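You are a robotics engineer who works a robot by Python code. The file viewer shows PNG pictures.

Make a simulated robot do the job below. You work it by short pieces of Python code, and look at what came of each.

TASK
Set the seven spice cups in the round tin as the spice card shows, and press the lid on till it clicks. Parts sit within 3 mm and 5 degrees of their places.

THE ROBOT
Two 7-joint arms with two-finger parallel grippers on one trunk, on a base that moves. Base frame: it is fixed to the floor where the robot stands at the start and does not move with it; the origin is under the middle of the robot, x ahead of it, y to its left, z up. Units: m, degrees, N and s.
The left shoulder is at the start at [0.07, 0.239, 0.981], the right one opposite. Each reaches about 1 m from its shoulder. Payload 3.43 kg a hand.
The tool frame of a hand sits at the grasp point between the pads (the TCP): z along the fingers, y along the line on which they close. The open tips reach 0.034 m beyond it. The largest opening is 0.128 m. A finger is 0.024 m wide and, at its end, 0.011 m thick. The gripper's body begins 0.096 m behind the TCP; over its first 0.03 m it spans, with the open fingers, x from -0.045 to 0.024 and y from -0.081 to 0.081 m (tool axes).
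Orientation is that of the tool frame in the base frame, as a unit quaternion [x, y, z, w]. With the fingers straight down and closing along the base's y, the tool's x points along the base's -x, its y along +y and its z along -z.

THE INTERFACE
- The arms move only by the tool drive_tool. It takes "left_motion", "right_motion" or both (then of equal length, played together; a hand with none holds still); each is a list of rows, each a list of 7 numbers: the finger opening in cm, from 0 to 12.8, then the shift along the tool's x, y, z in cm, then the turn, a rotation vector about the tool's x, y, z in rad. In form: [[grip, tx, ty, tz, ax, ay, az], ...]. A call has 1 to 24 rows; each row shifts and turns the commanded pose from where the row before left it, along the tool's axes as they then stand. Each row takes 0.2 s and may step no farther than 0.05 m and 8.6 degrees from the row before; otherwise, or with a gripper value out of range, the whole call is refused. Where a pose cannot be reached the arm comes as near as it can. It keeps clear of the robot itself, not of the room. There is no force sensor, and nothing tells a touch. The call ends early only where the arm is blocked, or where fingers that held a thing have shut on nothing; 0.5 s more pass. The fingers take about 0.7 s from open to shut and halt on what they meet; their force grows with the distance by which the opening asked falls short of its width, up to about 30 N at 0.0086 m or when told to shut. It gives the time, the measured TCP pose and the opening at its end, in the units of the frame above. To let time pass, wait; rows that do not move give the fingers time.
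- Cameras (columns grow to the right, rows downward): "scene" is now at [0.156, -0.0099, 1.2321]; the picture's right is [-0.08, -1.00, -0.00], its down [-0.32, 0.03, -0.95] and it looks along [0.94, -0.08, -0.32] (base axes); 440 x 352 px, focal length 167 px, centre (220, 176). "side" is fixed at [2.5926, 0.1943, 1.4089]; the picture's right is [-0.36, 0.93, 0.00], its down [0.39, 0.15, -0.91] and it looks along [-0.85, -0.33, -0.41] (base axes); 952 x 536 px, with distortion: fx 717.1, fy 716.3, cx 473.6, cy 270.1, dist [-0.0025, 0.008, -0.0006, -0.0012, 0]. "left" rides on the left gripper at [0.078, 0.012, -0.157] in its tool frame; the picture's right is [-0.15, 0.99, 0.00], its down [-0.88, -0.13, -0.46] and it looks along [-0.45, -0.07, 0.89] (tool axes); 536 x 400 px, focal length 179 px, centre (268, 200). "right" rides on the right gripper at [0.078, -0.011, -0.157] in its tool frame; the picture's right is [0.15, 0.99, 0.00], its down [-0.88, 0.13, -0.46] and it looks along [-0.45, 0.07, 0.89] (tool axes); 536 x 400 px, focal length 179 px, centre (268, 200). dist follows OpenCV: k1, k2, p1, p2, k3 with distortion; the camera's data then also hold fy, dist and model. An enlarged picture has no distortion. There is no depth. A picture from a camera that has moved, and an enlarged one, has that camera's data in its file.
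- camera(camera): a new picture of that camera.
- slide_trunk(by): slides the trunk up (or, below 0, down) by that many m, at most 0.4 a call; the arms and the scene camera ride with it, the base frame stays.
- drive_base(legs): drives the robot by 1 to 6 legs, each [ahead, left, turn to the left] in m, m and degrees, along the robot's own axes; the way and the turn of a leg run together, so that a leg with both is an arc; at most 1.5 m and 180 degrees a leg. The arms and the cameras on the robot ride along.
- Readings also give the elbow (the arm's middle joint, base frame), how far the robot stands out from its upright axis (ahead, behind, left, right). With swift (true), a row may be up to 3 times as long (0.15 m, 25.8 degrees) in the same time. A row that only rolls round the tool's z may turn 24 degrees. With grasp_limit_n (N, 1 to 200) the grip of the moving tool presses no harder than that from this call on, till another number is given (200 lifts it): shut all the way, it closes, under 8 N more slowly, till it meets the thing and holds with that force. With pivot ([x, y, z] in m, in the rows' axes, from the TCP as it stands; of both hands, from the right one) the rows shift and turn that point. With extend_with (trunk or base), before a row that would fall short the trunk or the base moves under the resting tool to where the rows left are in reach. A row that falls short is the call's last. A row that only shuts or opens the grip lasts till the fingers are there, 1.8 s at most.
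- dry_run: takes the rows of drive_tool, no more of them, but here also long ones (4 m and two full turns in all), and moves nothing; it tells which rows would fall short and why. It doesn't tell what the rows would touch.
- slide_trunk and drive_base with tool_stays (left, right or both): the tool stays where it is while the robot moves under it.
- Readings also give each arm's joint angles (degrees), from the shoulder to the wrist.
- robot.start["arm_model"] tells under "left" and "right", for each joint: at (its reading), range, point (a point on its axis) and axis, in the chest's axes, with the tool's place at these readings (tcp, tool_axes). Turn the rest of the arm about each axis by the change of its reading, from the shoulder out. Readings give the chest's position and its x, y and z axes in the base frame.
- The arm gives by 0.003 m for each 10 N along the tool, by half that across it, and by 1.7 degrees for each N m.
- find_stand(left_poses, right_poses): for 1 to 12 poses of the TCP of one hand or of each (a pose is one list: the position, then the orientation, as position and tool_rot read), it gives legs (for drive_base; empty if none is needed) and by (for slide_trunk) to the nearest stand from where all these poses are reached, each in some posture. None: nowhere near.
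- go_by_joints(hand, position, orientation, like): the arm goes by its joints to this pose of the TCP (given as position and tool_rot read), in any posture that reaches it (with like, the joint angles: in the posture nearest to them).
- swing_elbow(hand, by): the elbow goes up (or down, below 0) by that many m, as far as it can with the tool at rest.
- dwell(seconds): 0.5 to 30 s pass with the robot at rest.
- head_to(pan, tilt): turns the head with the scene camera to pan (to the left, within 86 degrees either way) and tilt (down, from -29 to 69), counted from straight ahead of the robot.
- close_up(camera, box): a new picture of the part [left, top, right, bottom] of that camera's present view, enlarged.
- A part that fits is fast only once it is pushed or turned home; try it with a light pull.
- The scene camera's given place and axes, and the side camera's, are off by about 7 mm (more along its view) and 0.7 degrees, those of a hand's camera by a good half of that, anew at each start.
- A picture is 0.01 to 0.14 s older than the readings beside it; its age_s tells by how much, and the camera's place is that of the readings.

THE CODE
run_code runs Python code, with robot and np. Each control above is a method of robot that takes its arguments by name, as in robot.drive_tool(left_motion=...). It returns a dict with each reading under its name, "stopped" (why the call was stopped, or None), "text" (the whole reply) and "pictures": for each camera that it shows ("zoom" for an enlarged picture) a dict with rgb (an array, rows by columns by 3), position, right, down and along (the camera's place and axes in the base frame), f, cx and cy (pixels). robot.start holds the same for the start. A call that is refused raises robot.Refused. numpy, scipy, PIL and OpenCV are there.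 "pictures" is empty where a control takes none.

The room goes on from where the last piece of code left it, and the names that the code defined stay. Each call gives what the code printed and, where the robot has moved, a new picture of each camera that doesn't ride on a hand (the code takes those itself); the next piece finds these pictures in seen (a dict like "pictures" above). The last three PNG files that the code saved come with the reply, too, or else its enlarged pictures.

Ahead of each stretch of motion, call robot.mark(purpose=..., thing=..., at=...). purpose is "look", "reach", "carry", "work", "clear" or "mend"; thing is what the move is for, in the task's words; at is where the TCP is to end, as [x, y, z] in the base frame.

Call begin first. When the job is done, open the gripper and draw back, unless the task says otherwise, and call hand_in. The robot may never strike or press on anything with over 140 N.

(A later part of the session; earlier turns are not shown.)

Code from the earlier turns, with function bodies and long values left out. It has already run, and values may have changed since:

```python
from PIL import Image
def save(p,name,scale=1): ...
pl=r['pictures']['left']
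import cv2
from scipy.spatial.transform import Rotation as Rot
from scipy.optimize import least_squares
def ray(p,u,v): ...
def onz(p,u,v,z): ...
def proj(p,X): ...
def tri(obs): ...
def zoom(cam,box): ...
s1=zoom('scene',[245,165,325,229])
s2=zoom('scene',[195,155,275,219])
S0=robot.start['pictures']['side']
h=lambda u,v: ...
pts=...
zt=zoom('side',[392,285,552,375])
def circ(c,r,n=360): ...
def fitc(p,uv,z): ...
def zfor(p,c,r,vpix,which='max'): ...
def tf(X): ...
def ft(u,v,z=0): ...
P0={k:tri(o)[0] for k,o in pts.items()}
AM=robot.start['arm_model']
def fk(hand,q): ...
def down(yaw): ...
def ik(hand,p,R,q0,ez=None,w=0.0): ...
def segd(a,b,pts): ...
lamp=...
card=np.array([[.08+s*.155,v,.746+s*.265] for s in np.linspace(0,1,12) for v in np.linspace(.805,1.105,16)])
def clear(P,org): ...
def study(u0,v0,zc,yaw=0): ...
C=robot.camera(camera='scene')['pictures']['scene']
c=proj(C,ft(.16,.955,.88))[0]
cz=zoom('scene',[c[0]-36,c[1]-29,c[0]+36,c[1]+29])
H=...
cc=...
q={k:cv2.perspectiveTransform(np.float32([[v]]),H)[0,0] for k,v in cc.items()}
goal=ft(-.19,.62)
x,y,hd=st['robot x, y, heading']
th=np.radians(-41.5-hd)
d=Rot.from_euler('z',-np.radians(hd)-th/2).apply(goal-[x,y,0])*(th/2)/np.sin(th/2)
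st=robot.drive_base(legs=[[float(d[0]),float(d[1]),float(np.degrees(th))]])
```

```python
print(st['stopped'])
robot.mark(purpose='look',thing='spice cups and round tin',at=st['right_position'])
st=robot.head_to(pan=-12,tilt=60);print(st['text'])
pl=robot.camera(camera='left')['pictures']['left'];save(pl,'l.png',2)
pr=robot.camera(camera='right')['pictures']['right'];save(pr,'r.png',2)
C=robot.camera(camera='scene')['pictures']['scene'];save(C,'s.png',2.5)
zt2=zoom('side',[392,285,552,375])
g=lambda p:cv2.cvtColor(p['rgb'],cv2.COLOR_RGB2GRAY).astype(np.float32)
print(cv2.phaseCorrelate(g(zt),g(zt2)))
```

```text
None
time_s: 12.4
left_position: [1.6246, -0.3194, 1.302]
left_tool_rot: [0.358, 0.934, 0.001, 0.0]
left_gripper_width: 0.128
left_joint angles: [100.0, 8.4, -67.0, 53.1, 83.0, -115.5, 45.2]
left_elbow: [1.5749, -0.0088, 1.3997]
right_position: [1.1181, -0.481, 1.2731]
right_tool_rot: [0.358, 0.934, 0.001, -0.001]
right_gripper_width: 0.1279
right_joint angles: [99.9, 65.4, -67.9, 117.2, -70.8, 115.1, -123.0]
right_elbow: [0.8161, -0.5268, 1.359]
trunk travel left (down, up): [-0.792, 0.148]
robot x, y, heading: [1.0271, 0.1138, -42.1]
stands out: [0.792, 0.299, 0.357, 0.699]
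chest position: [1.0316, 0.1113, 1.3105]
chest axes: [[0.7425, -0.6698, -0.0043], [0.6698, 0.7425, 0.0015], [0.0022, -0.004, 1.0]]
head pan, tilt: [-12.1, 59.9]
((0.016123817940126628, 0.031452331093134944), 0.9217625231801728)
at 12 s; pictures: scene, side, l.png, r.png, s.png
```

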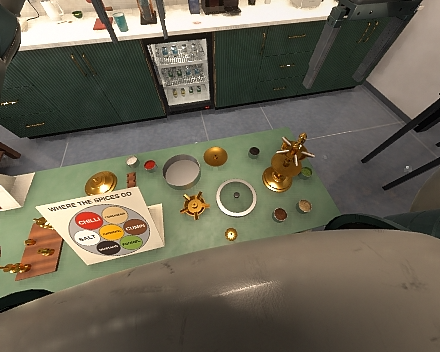

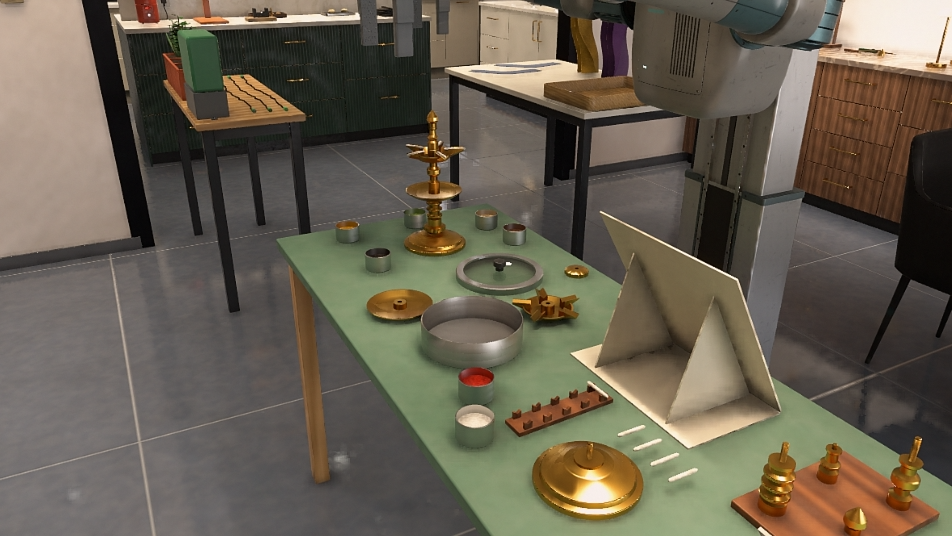

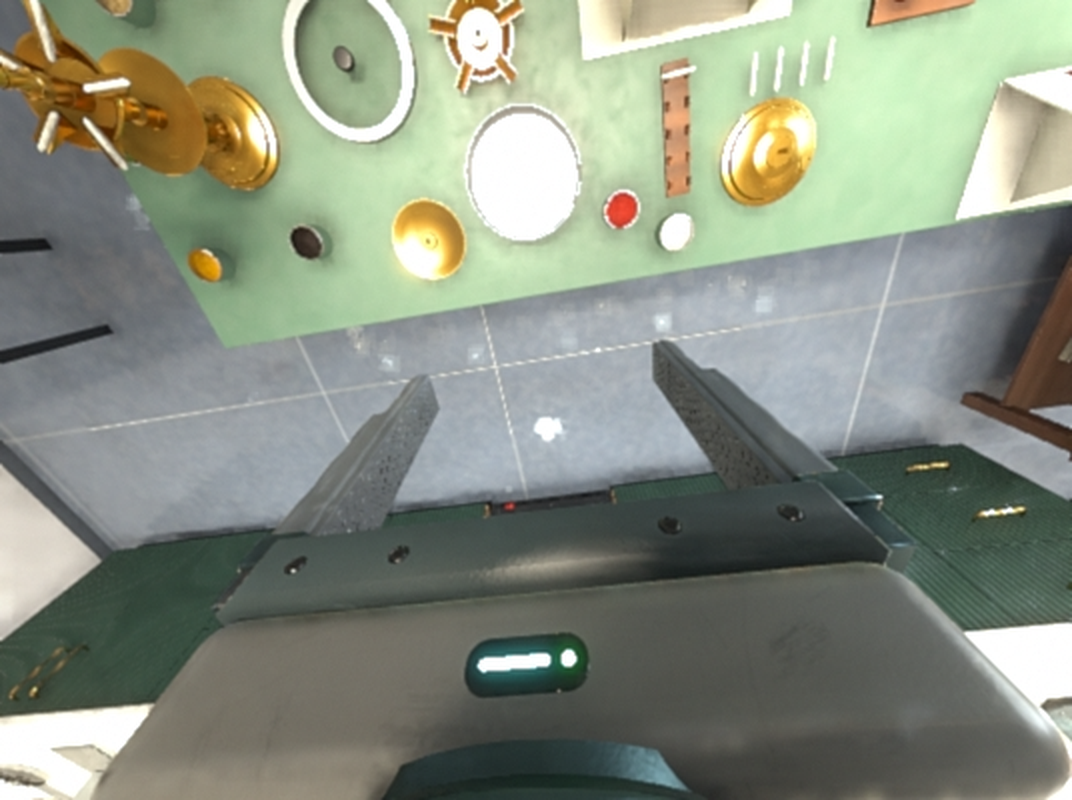

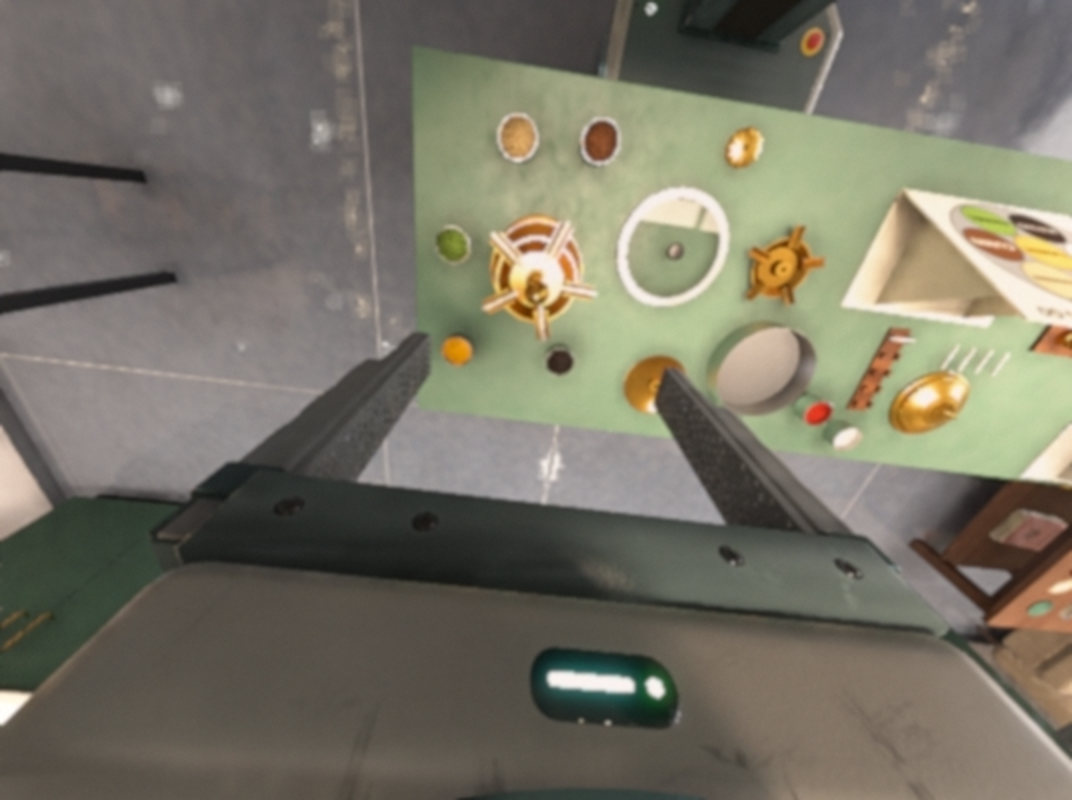

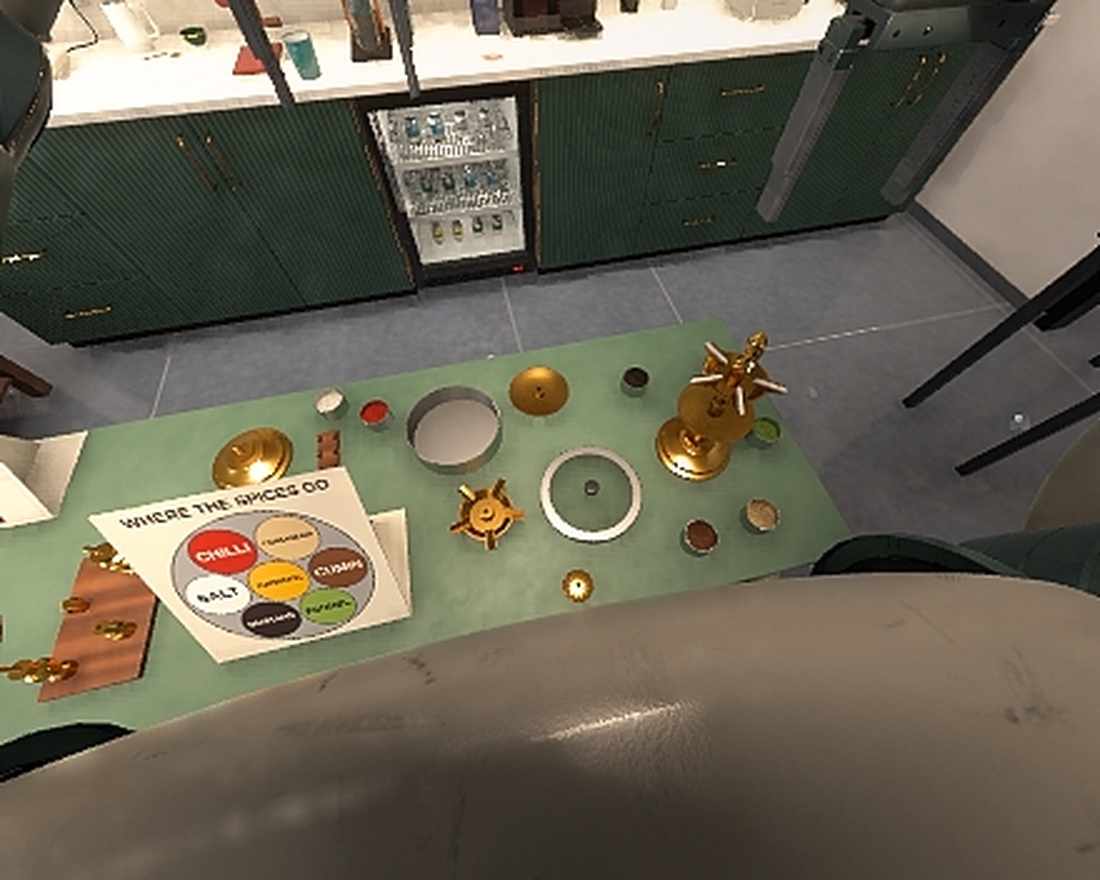

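```python
SZ={'scene':(440,352),'side':(952,536),'left':(536,400),'right':(536,400)}
def zoom_on(cam,full,X,r,margin=1.35):
    W,Hh=SZ[cam]
    uv=proj(full,np.r_[circ(X,r,36),circ(np.array(X)-[0,0,.03],r,36)])
    lo,hi=uv.min(0),uv.max(0);c=(lo+hi)/2
    w=max((hi-lo)[0]*margin,(hi-lo)[1]*margin*W/Hh,W/6);w=min(w,W);hh=w*Hh/W
    c=np.clip(c,[w/2,hh/2],[W-w/2,Hh-hh/2])
    return zoom(cam,[c[0]-w/2,c[1]-hh/2,c[0]+w/2,c[1]+hh/2])
CUPS=['yellow','black','green','tan','brown','red','white']
RC=.0288;RT=.0913
obj={k:P0[k].copy() for k in CUPS+['tin']};obj['lid']=np.array([1.238,-.267,.759])
rad={k:RC for k in CUPS};rad['tin']=RT;rad['lid']=.0957
full={'side':S0,'scene':C,'left':pl,'right':pr}
Z0={}
for cam in full:
    for k in obj:
        Z0[cam,k]=zoom_on(cam,full[cam],obj[k],rad[k])
def mosaic(ps,name,cols=3,size=None):
    ims=[np.asarray(p['rgb'] if isinstance(p,dict) else p) for p in ps]
    if size: ims=[cv2.resize(i,size,interpolation=cv2.INTER_AREA) for i in ims]
    h_=max(i.shape[0] for i in ims);w_=max(i.shape[1] for i in ims);rows=-(-len(ims)//cols)
    M=np.zeros((rows*h_,cols*w_,3),np.uint8)
    for n,i in enumerate(ims): M[n//cols*h_:n//cols*h_+i.shape[0],n%cols*w_:n%cols*w_+i.shape[1]]=i
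    Image.fromarray(M).save(name)
for cam in('scene','left','right'): mosaic([Z0[cam,k] for k in obj],cam+'.png')
ST0=st
print({k:v for k,v in Z0['left','tin'].items() if k!='rgb'})
```

```text
{'position': array([ 1.5748, -0.2591,  1.4576]), 'right': array([0.7705, 0.6374, 0.0027]), 'down': array([ 0.5673, -0.6878,  0.453 ]), 'along': array([ 0.2906, -0.3475, -0.8915]), 'f': 775.1, 'cx': 278.4, 'cy': 694.4, 'age_s': 0.035}
at 12 s; pictures: scene.png, left.png, right.png
```

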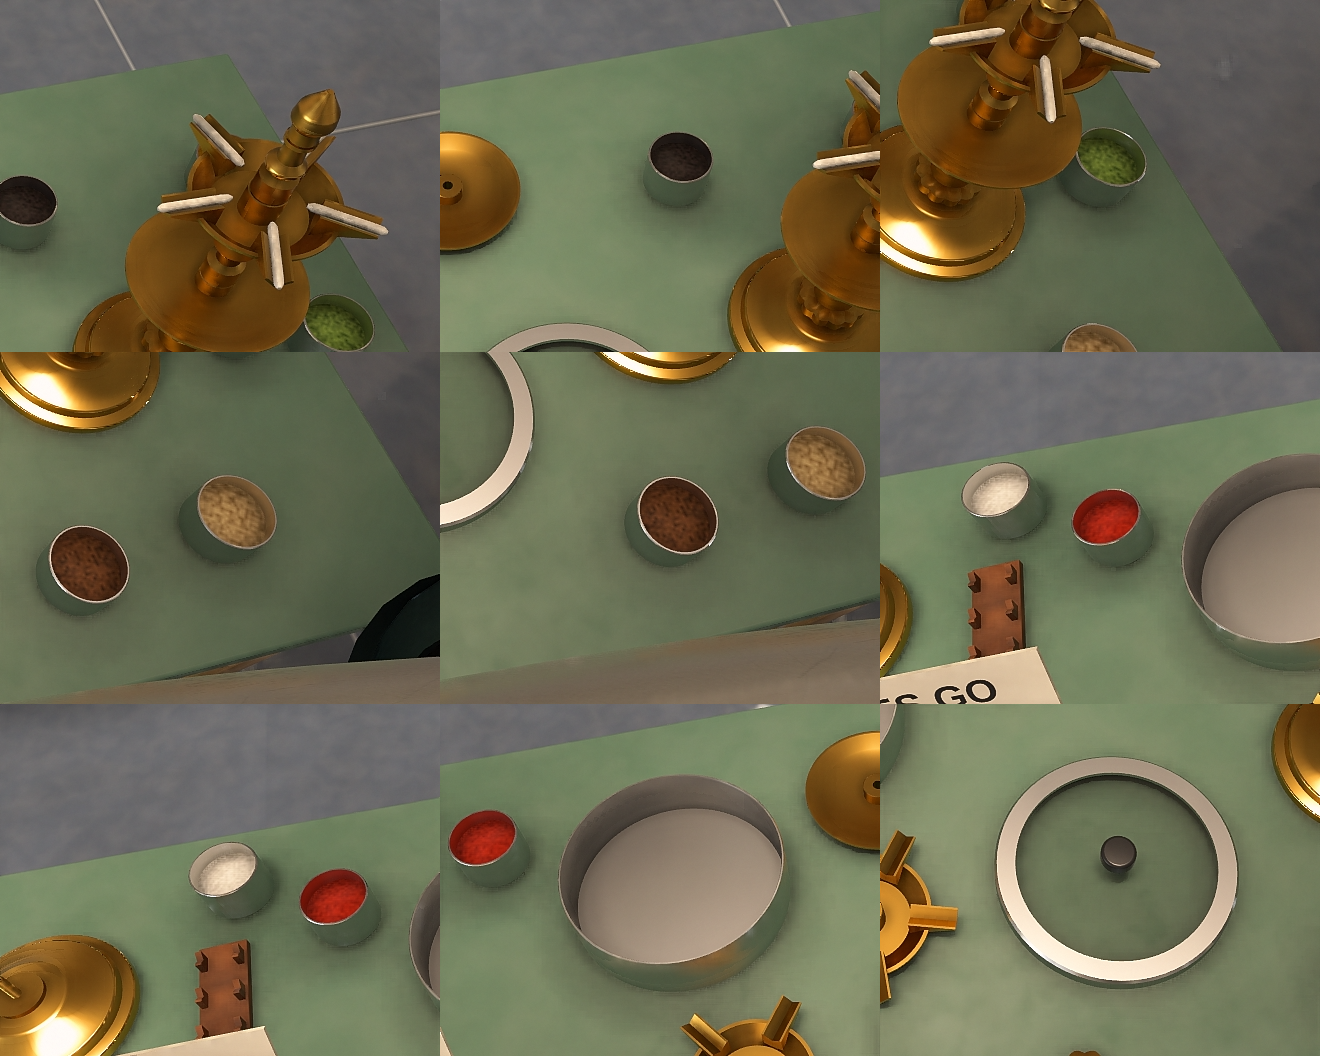

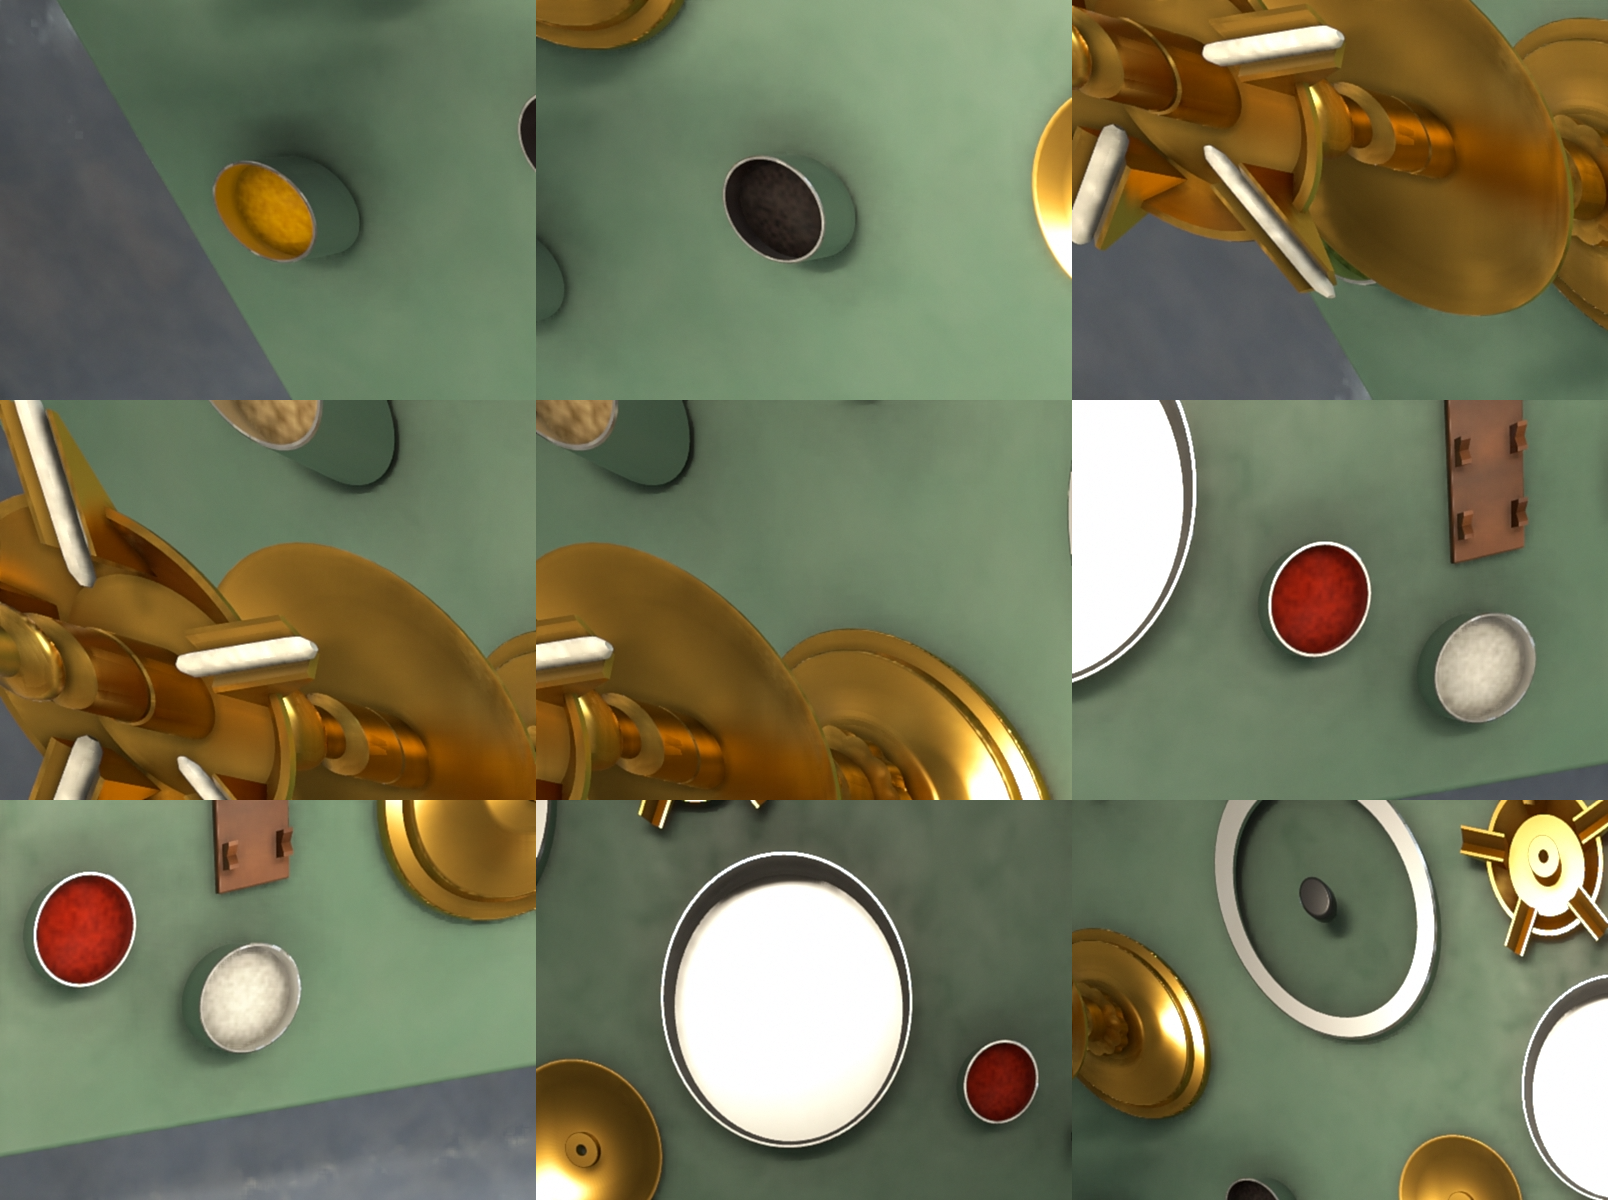

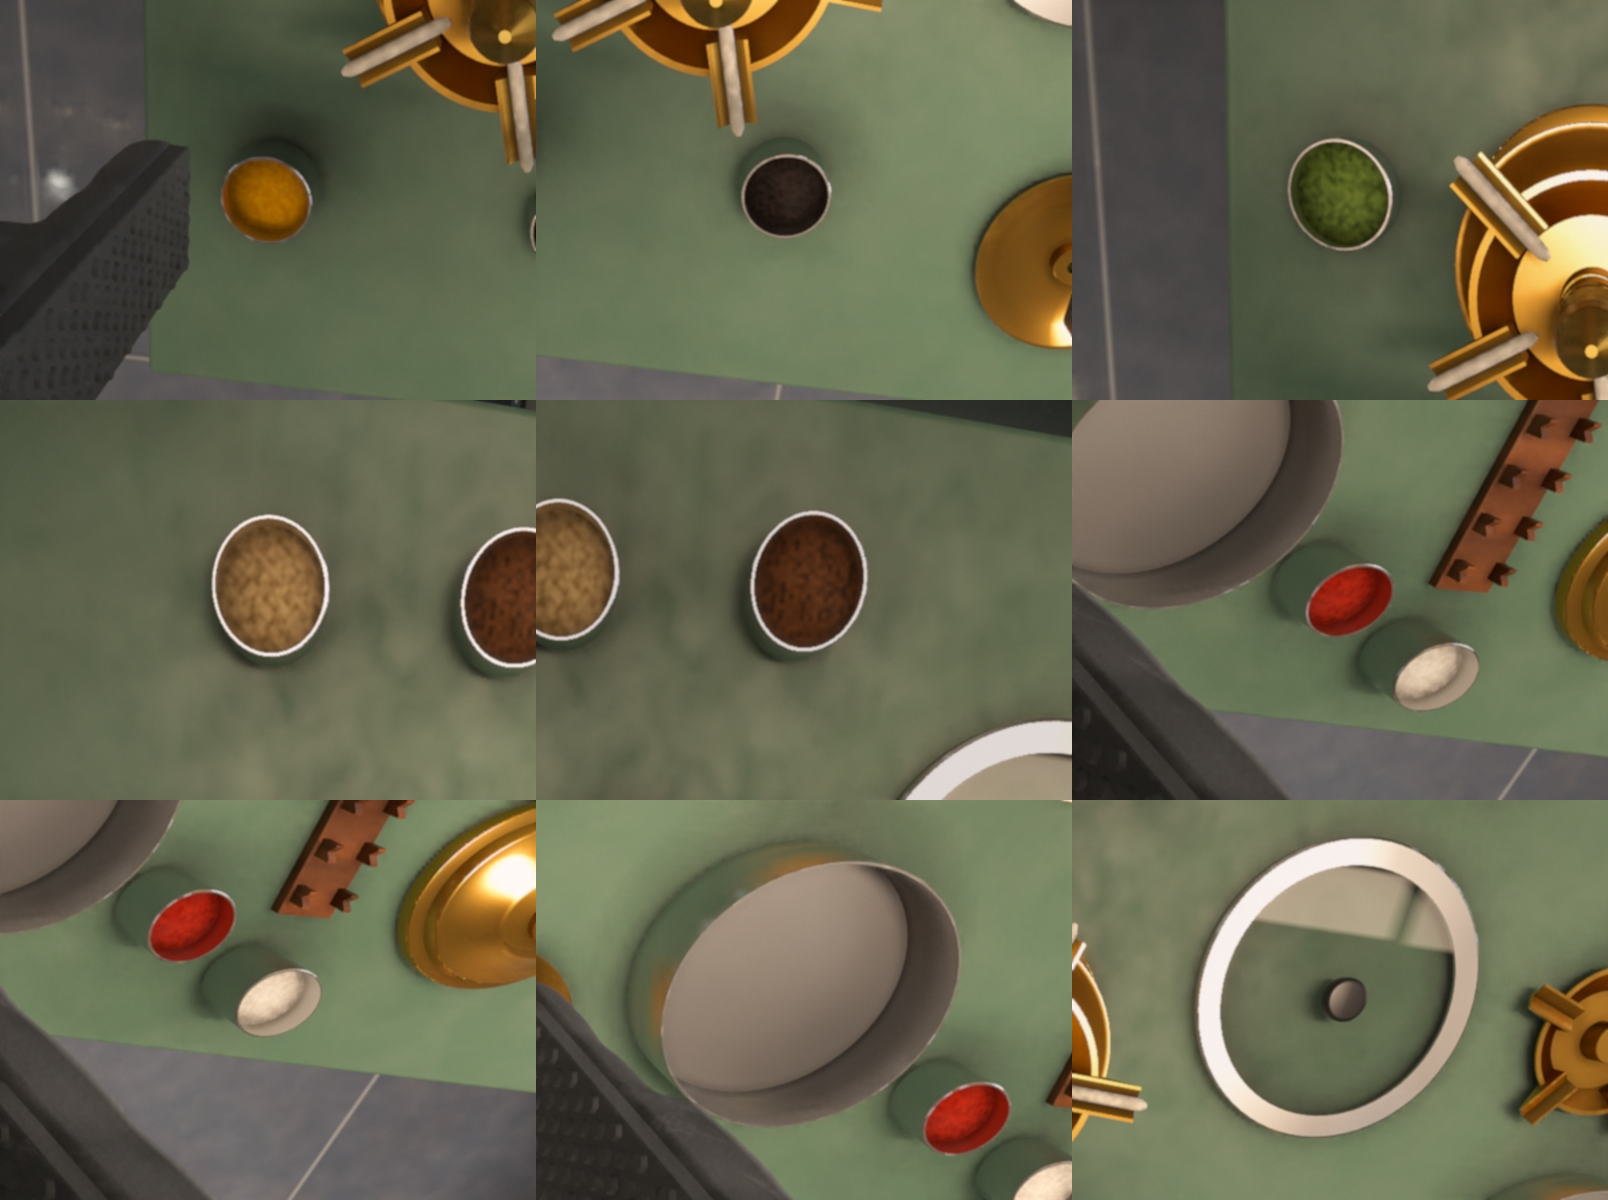

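```python
from scipy.ndimage import map_coordinates, gaussian_filter1d
def samp(p,img,X):
    uv=proj(p,X.reshape(-1,3))-.5
    ok=(uv[:,0]>1)&(uv[:,0]<img.shape[1]-2)&(uv[:,1]>1)&(uv[:,1]<img.shape[0]-2)
    v=np.stack([map_coordinates(img[...,c],[uv[:,1],uv[:,0]],order=1,mode='nearest') for c in range(3)],-1)
    return v.reshape(*X.shape[:-1],3),ok.reshape(X.shape[:-1])
def find_rim(p,c,rm,w=.0016,search=.012,n=120,mask=None,ds=.03):
    """rim mid-line of radius rm near c on the plane z=c[2]; gives circle and pixel points"""
    img=cv2.GaussianBlur(np.sqrt(p['rgb'].astype(np.float32))*16,(0,0),.7)
    c=np.array(c,float);t=np.linspace(0,2*np.pi,n,endpoint=False);D=np.stack([np.cos(t),np.sin(t),0*t],1)
    s=.0002;half=rm*1.05+search+.004;ax=np.arange(-half,half,s);gx,gy=np.meshgrid(ax,ax)
    G=np.stack([gx+c[0],gy+c[1],0*gx+c[2]],-1)
    T,ok=samp(p,img,G)
    if mask is not None: ok&=mask(G.reshape(-1,3)).reshape(ok.shape)
    T=cv2.GaussianBlur(T.astype(np.float32),(0,0),1.2);Gy,Gx=np.gradient(T,axis=(0,1))
    A=(Gx*Gx).sum(-1)*ok;B=(Gx*Gy).sum(-1)*ok;Cc=(Gy*Gy).sum(-1)*ok
    best=(-1,);m=int(search/s);o=np.arange(-m,m+1,2 if m>15 else 1);ox,oy=np.meshgrid(o,o)
    for r in np.arange(rm*(1-ds),rm*(1+ds)+1e-9,.0003):
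        sc=np.zeros(ox.shape)
        for d in D[::2]:
            for rr in(r-w/2,r+w/2):
                ix=ox+int(round((rr*d[0]+half)/s));iy=oy+int(round((rr*d[1]+half)/s))
                sc+=np.minimum(np.maximum(A[iy,ix]*d[0]**2+2*B[iy,ix]*d[0]*d[1]+Cc[iy,ix]*d[1]**2,0)**.25,4)
        j=np.unravel_index(sc.argmax(),sc.shape)
        if sc[j]>best[0]:best=(sc[j],ox[j]*s,oy[j]*s,r)
    a=np.array([c[0]+best[1],c[1]+best[2],best[3]])
    for win in(.0009,.0006):
        st_=.00005;rr=np.arange(-.003,.003001,st_)
        X=np.array([a[0],a[1],c[2]])+D[:,None,:]*(a[2]+rr)[None,:,None]
        Pf,ok=samp(p,img,X);ok=ok.all(1)
        if mask is not None: ok&=mask(X[:,len(rr)//2])
        gm=np.linalg.norm(gaussian_filter1d(Pf,3,axis=1,order=1),axis=-1)**.5
        k=int(round(w/2/st_));sc=np.roll(gm,k,1)+np.roll(gm,-k,1);sc[:,np.abs(rr)>win]=0
        j=sc.argmax(1);ok&=np.abs(rr[j])<win-.00006
        Q=X[np.arange(n),j][ok]
        f=least_squares(lambda b:(np.linalg.norm(Q[:,:2]-b[:2],axis=1)-b[2])*1e3,a,loss='cauchy',f_scale=.12,x_scale=1e-3);a=f.x
    inl=np.abs(f.fun)<.3
    return a,proj(p,Q[inl]),float(np.std(f.fun[inl]))
def overlay(p,circles=(),points=()):
    im=np.ascontiguousarray(p['rgb']).copy()
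    for c_,r in circles:
        for u,v in proj(p,circ(c_,r,60))-.5:
            if abs(u)<5000 and abs(v)<5000: cv2.circle(im,(int(u*16),int(v*16)),12,(0,255,255),-1,cv2.LINE_AA,4)
    for P in points:
        for u,v in P[::2]-.5: cv2.circle(im,(int(u*16),int(v*16)),12,(255,0,255),-1,cv2.LINE_AA,4)
    return im
OBS=[] # cam, view, name, picture, pixels
use={'side':['yellow','black','green','tan','brown','red','white','tin'],'scene':['black','green','tan','brown','red','white','tin'],'left':['yellow','black','red','white','tin'],'right':CUPS+['tin']}
ov={}
for cam in use:
    for k in use[cam]:
        p=Z0[cam,k];a,px,e=find_rim(p,obj[k],rad[k]-.0008,search=.02 if cam=='side' else .014,ds=.025)
        print(cam,k,a.round(4),len(px),round(e,3));OBS.append((cam,cam+'0',k,p,px));ov[cam,k]=overlay(p,points=[px])
for p,ks in((s1,['yellow','green','tan','brown']),(s2,['tin'])):
    for k in ks:
        c0=onz(*pts[k][0],obj[k][2]);a,px,e=find_rim(p,c0,rad[k]-.0008,search=.005);print(k,a.round(4),len(px),round(e,3));OBS.append(('scene','sceneS',k,p,px))
mosaic([ov['side',k][100:437,200:760] if k!='tin' else cv2.resize(ov['side',k],(560,316)) for k in use['side']],'a.png');mosaic([ov[c_,k] for c_ in('scene','left') for k in use[c_]],'b.png',4);mosaic([ov['right',k] for k in use['right']],'c.png')
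```

```text
side yellow [ 1.171  -0.6826  0.0274] 62 0.159
side black [ 1.2964 -0.5324  0.0278] 90 0.15
side green [ 1.0223 -0.5702  0.0278] 74 0.14
side tan [ 0.9623 -0.3966  0.0282] 84 0.166
side brown [ 1.0325 -0.298   0.0278] 71 0.123
side red [ 1.69   -0.1479  0.0279] 92 0.1
side white [ 1.7884 -0.1127  0.0279] 114 0.142
side tin [ 1.5304 -0.2163  0.0905] 71 0.169
scene black [ 1.2915 -0.5452  0.0274] 34 0.139
scene green [ 1.0128 -0.5907  0.0283] 74 0.138
scene tan [ 0.9507 -0.4154  0.0283] 101 0.126
scene brown [ 1.0229 -0.314   0.0283] 112 0.134
scene red [ 1.6837 -0.1549  0.0279] 66 0.133
scene white [ 1.7832 -0.1189  0.0284] 67 0.135
scene tin [ 1.5264 -0.2262  0.092 ] 81 0.143
left yellow [ 1.1713 -0.6906  0.0273] 75 0.162
left black [ 1.294  -0.5412  0.0274] 115 0.089
left red [ 1.679  -0.1571  0.0275] 120 0.073
left white [ 1.7767 -0.1211  0.0276] 102 0.11
left tin [ 1.5234 -0.2257  0.0902] 120 0.077
right yellow [ 1.1589 -0.6864  0.0273] 70 0.144
right black [ 1.2859 -0.5362  0.0271] 75 0.14
right green [ 1.0106 -0.5748  0.0278] 113 0.085
right tan [ 0.9505 -0.4002  0.0279] 120 0.079
right brown [ 1.023  -0.2998  0.0279] 120 0.077
right red [ 1.681  -0.1494  0.0273] 68 0.14
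right white [ 1.7801 -0.1129  0.0281] 74 0.168
right tin [ 1.5233 -0.2177  0.092 ] 59 0.161
yellow [ 1.1729 -0.7031  0.0289] 48 0.155
green [ 1.0218 -0.5889  0.0283] 57 0.152
tan [ 0.9597 -0.4108  0.0287] 47 0.161
brown [ 1.0334 -0.3085  0.0282] 54 0.162
tin [ 1.539  -0.2217  0.0932] 31 0.139
at 12 s; pictures: a.png, c.png
```

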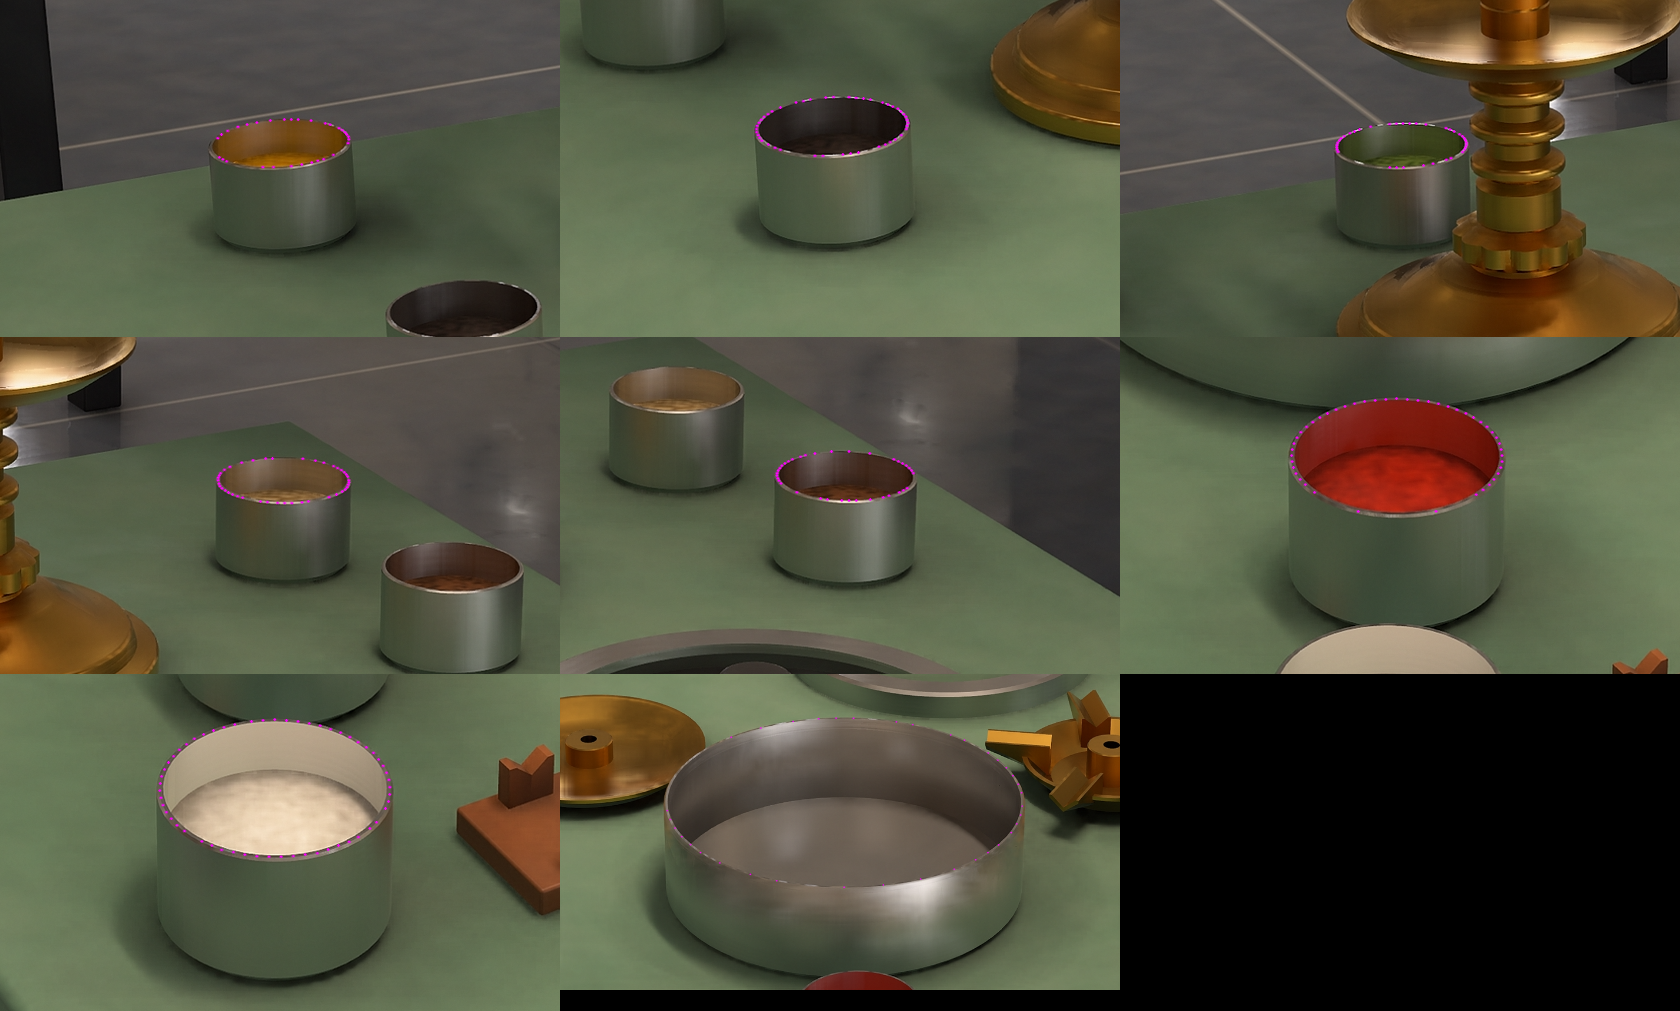

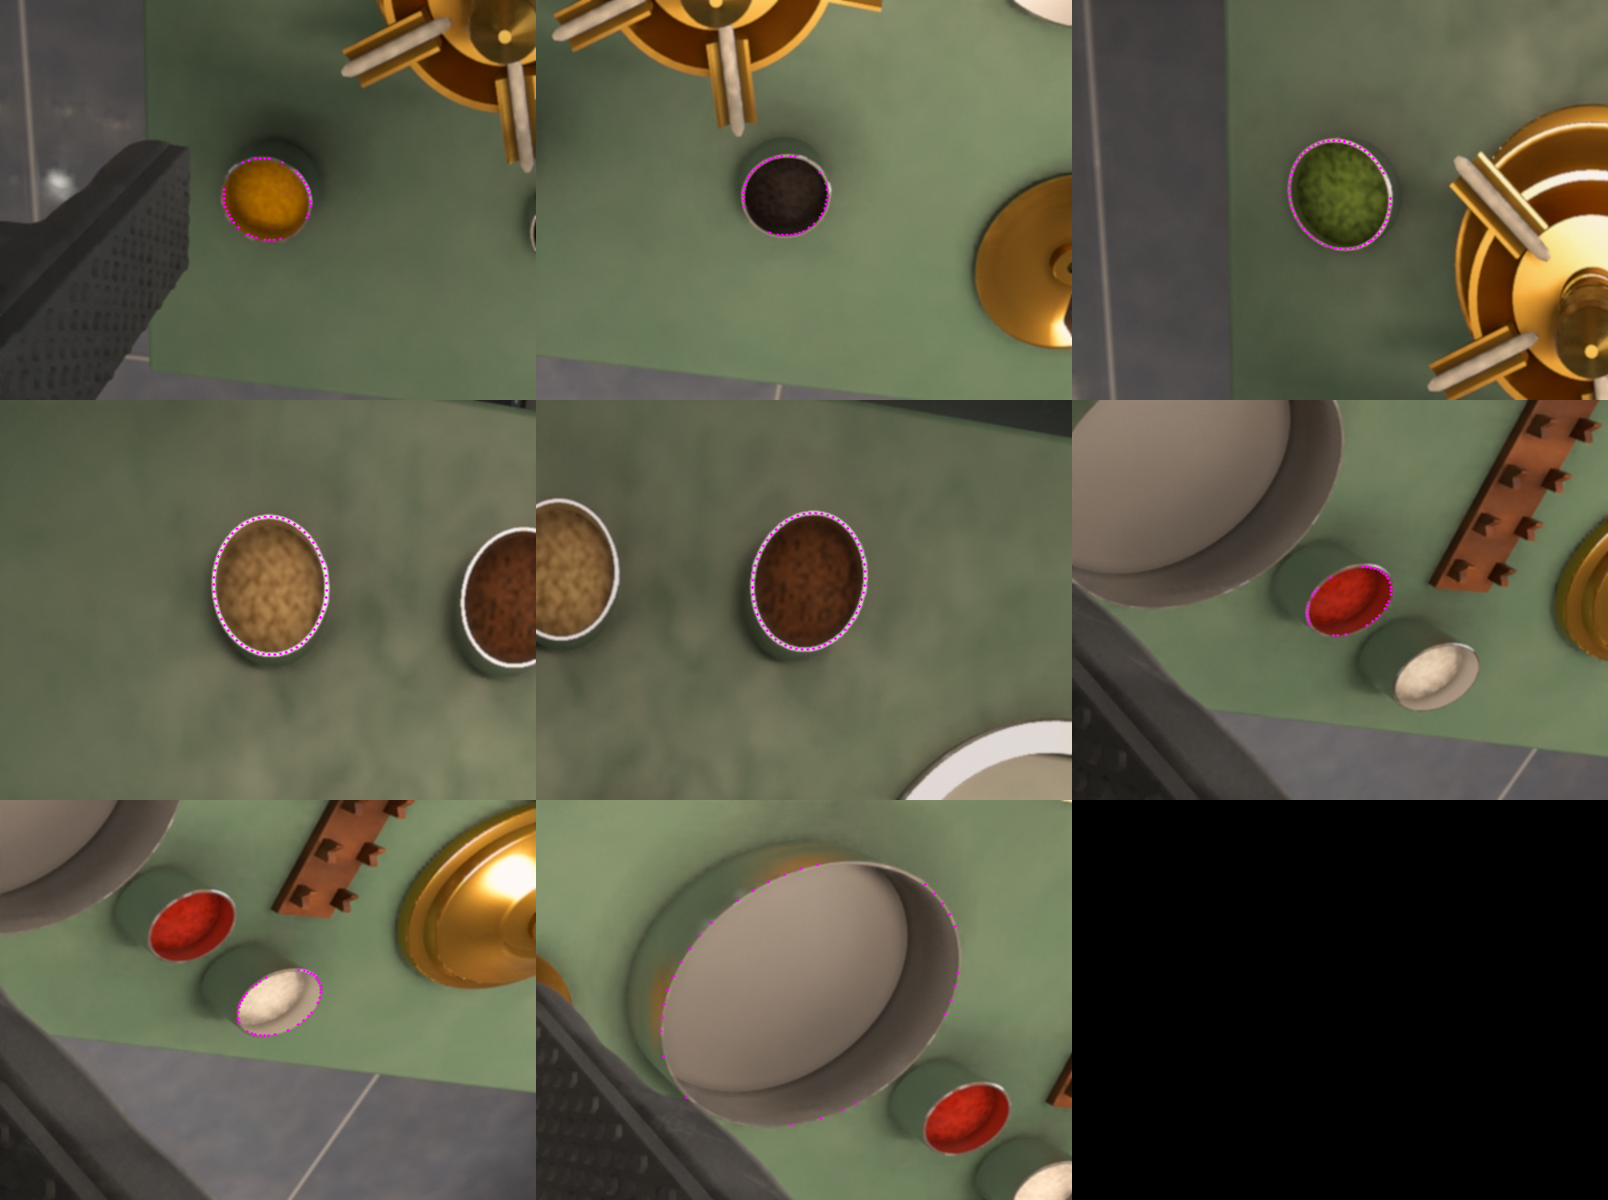

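```python
def corr(p,d):
    """picture with the mount error d=(shift mm, turn mrad) in camera axes applied"""
    M=np.stack([p['right'],p['down'],p['along']],1);u_,_,vt=np.linalg.svd(M);M=u_@vt
    M2=M@Rot.from_rotvec(np.array(d[3:])*1e-3).as_matrix()
    q=dict(p);q['position']=np.array(p['position'])+M@np.array(d[:3])*1e-3;q['right'],q['down'],q['along']=M2.T;return q
PAR={'m_'+c_:np.zeros(6) for c_ in SZ}
for k in CUPS+['tin']: PAR[k]=obj[k][:2]*1e3
PAR['cup']=np.array([781.,27.9]);PAR['tinzr']=np.array([795.,90.5])
PRI={'m_side':[6,6,10,10,10,10],'m_scene':[6,6,10,10,10,10],'m_left':[3,3,4,5,5,5],'m_right':[3,3,4,5,5,5]}
EXTRA=[]
def circle_of(P,k):
    if k.startswith('tin'): return np.r_[P[k],P['tinzr'][0]]*1e-3,P['tinzr'][1]*1e-3
    if len(P[k])==3: return P[k]*1e-3,P['cup'][1]*1e-3
    return np.r_[P[k],P['cup'][0]+(P['floor'][0] if k.endswith('_in') else 0)]*1e-3,P['cup'][1]*1e-3
def back(q,px,z):
    d=q['along']+np.outer((px[:,0]-q['cx'])/q['f'],q['right'])+np.outer((px[:,1]-q['cy'])/q.get('fy',q['f']),q['down'])
    return q['position']+d*((z-q['position'][2])/d[:,2])[:,None]
def bundle(show=True):
    for cam,view,k,p,px in OBS:
        if 'v_'+view not in PAR:
            PAR['v_'+view]=np.zeros(6);PRI['v_'+view]=[.01]*6 if cam=='side' else ([3,3,3,3,3,3] if view=='sceneS' else [.5,.5,.5,1.3,1.3,1.3])
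    keys=list(PAR);idx=np.cumsum([0]+[len(PAR[k]) for k in keys])
    un=lambda x:{k:x[idx[i]:idx[i+1]] for i,k in enumerate(keys)}
    blocks=[]
    for cam,view,k,p,px in OBS:
        sub=px[np.linspace(0,len(px)-1,min(40,len(px))).astype(int)]
        c_,_=circle_of(PAR,k);v=c_-p['position'];dist=np.linalg.norm(v);sg=(.4+1.2*dist/p['f']*1e3/abs(v[2]/dist))
        def f(P,cam=cam,view=view,k=k,p=p,sub=sub,sg=sg):
            c_,r=circle_of(P,k);Q=back(corr(p,P['m_'+cam]+P['v_'+view]),sub,c_[2])
            return (np.linalg.norm(Q[:,:2]-c_[:2],axis=1)-r)*1e3/sg
        blocks.append((f,['m_'+cam,'v_'+view,k,'tinzr' if k.startswith('tin') else 'cup']+(['floor'] if k.endswith('_in') else [])))
    for k,s in PRI.items(): blocks.append((lambda P,k=k,s=np.array(s):P[k]/s,[k]))
    blocks+=EXTRA
    x=np.concatenate([PAR[k] for k in keys])
    for it in range(4):
        P=un(x);Hh=np.eye(len(x))*1e-6;g_=np.zeros(len(x));cost=0
        for f,ks in blocks:
            r0=np.atleast_1d(f(P));cols=np.concatenate([np.arange(idx[keys.index(k)],idx[keys.index(k)+1]) for k in ks]);J=[]
            for j in cols:
                x[j]+=.01;J.append((np.atleast_1d(f(P))-r0)/.01);x[j]-=.01
            J=np.array(J);Hh[np.ix_(cols,cols)]+=J@J.T;g_[cols]+=J@r0;cost+=r0@r0
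        x=x-np.linalg.solve(Hh,g_)
    PAR.update({k:v.copy() for k,v in un(x).items()});sd=un(np.sqrt(np.diag(np.linalg.inv(Hh))))
    print('cost',round(cost,1))
    for k in keys:
        if show is True and not k.startswith('v_') or (show is not True and show and k in show): print(k,PAR[k].round(2),'+-',sd[k].round(1))
bundle()
```

```text
cost 111.9
m_scene [ 0.66 11.16  7.54  4.68  3.6   4.84] +- [2.5 2.7 2.8 2.1 2.2 2.1]
m_side [-3.77  2.34  6.29  3.02 -1.13 -5.24] +- [3.6 2.9 5.6 0.7 2.  1. ]
m_left [ 0.99  0.39 -4.08 -0.14 -7.36  2.98] +- [2.3 2.4 2.5 3.7 2.1 2.3]
m_right [-3.08 -0.4   2.12 -2.64 -6.63 -5.  ] +- [2.1 2.2 2.5 2.7 2.  2.3]
yellow [1157.35 -697.26] +- [2.2 2.4]
black [1284.44 -544.52] +- [2.1 2.2]
green [1007.57 -584.6 ] +- [2.3 2.3]
tan [ 947.46 -409.11] +- [2.3 2.2]
brown [1019.74 -308.82] +- [2.2 2.2]
red [1678.15 -156.91] +- [2.7 2.3]
white [1777.37 -121.05] +- [2.9 2.4]
tin [1519.83 -225.74] +- [2.3 2.2]
cup [776.72  27.91] +- [2.7 0.1]
tinzr [790.66  91.44] +- [2.6 0.3]
at 12 s; pictures: none, as the robot has not moved
```

```python
def pose(st,hand): return np.array(st[hand+'_position']),Rot.from_quat(st[hand+'_tool_rot']).as_matrix()
def cz_(p,cam,view=None): return corr(p,PAR['m_'+cam]+(PAR['v_'+view] if view else 0))
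FZ={};ims=[]
for hand in('left','right'):
    t,R=pose(ST0,hand)
    for sgn in(-1,1):
        c=proj(full[hand],t+R@[0,sgn*.068,.015])[0]
        p=zoom(hand,[c[0]-44.7,c[1]-33.3,c[0]+44.7,c[1]+33.3]);FZ[hand,sgn]=p
        im=cv2.resize((255*(p['rgb']/255.)**.6).astype('uint8'),None,fx=1.5,fy=1.5,interpolation=cv2.INTER_CUBIC)
        K=np.array([[x,sgn*y,.034] for x in(-.012,.012) for y in(.064,.075)])
        for q_,col in((p,(255,0,0)),(cz_(p,hand),(0,255,255))):
            uv=proj(q_,t+K@R.T)*1.5
            for u,v in uv: cv2.circle(im,(int(u),int(v)),2,col,-1)
        print(hand,sgn,uv.round(1).tolist())
        ims.append(im)
mosaic(ims,'a.png',2)
lz=zoom('side',[300,105,570,257]);save(lz,'z1.png',1.5)
lr=zoom('right',[220,100,320,175]);save(lr,'z2.png',2)
```

```text
left -1 [[517.7, 307.1], [439.7, 317.9], [465.9, 144.6], [384.1, 156.6]]
left 1 [[315.5, 332.2], [401.3, 320.4], [312.8, 154.9], [403.3, 141.7]]
right -1 [[514.3, 330.6], [427.0, 318.8], [516.5, 148.8], [424.3, 135.7]]
right 1 [[341.5, 312.3], [422.0, 323.2], [396.3, 144.6], [481.0, 156.7]]
at 12 s; pictures: a.png, z1.png, z2.png
```

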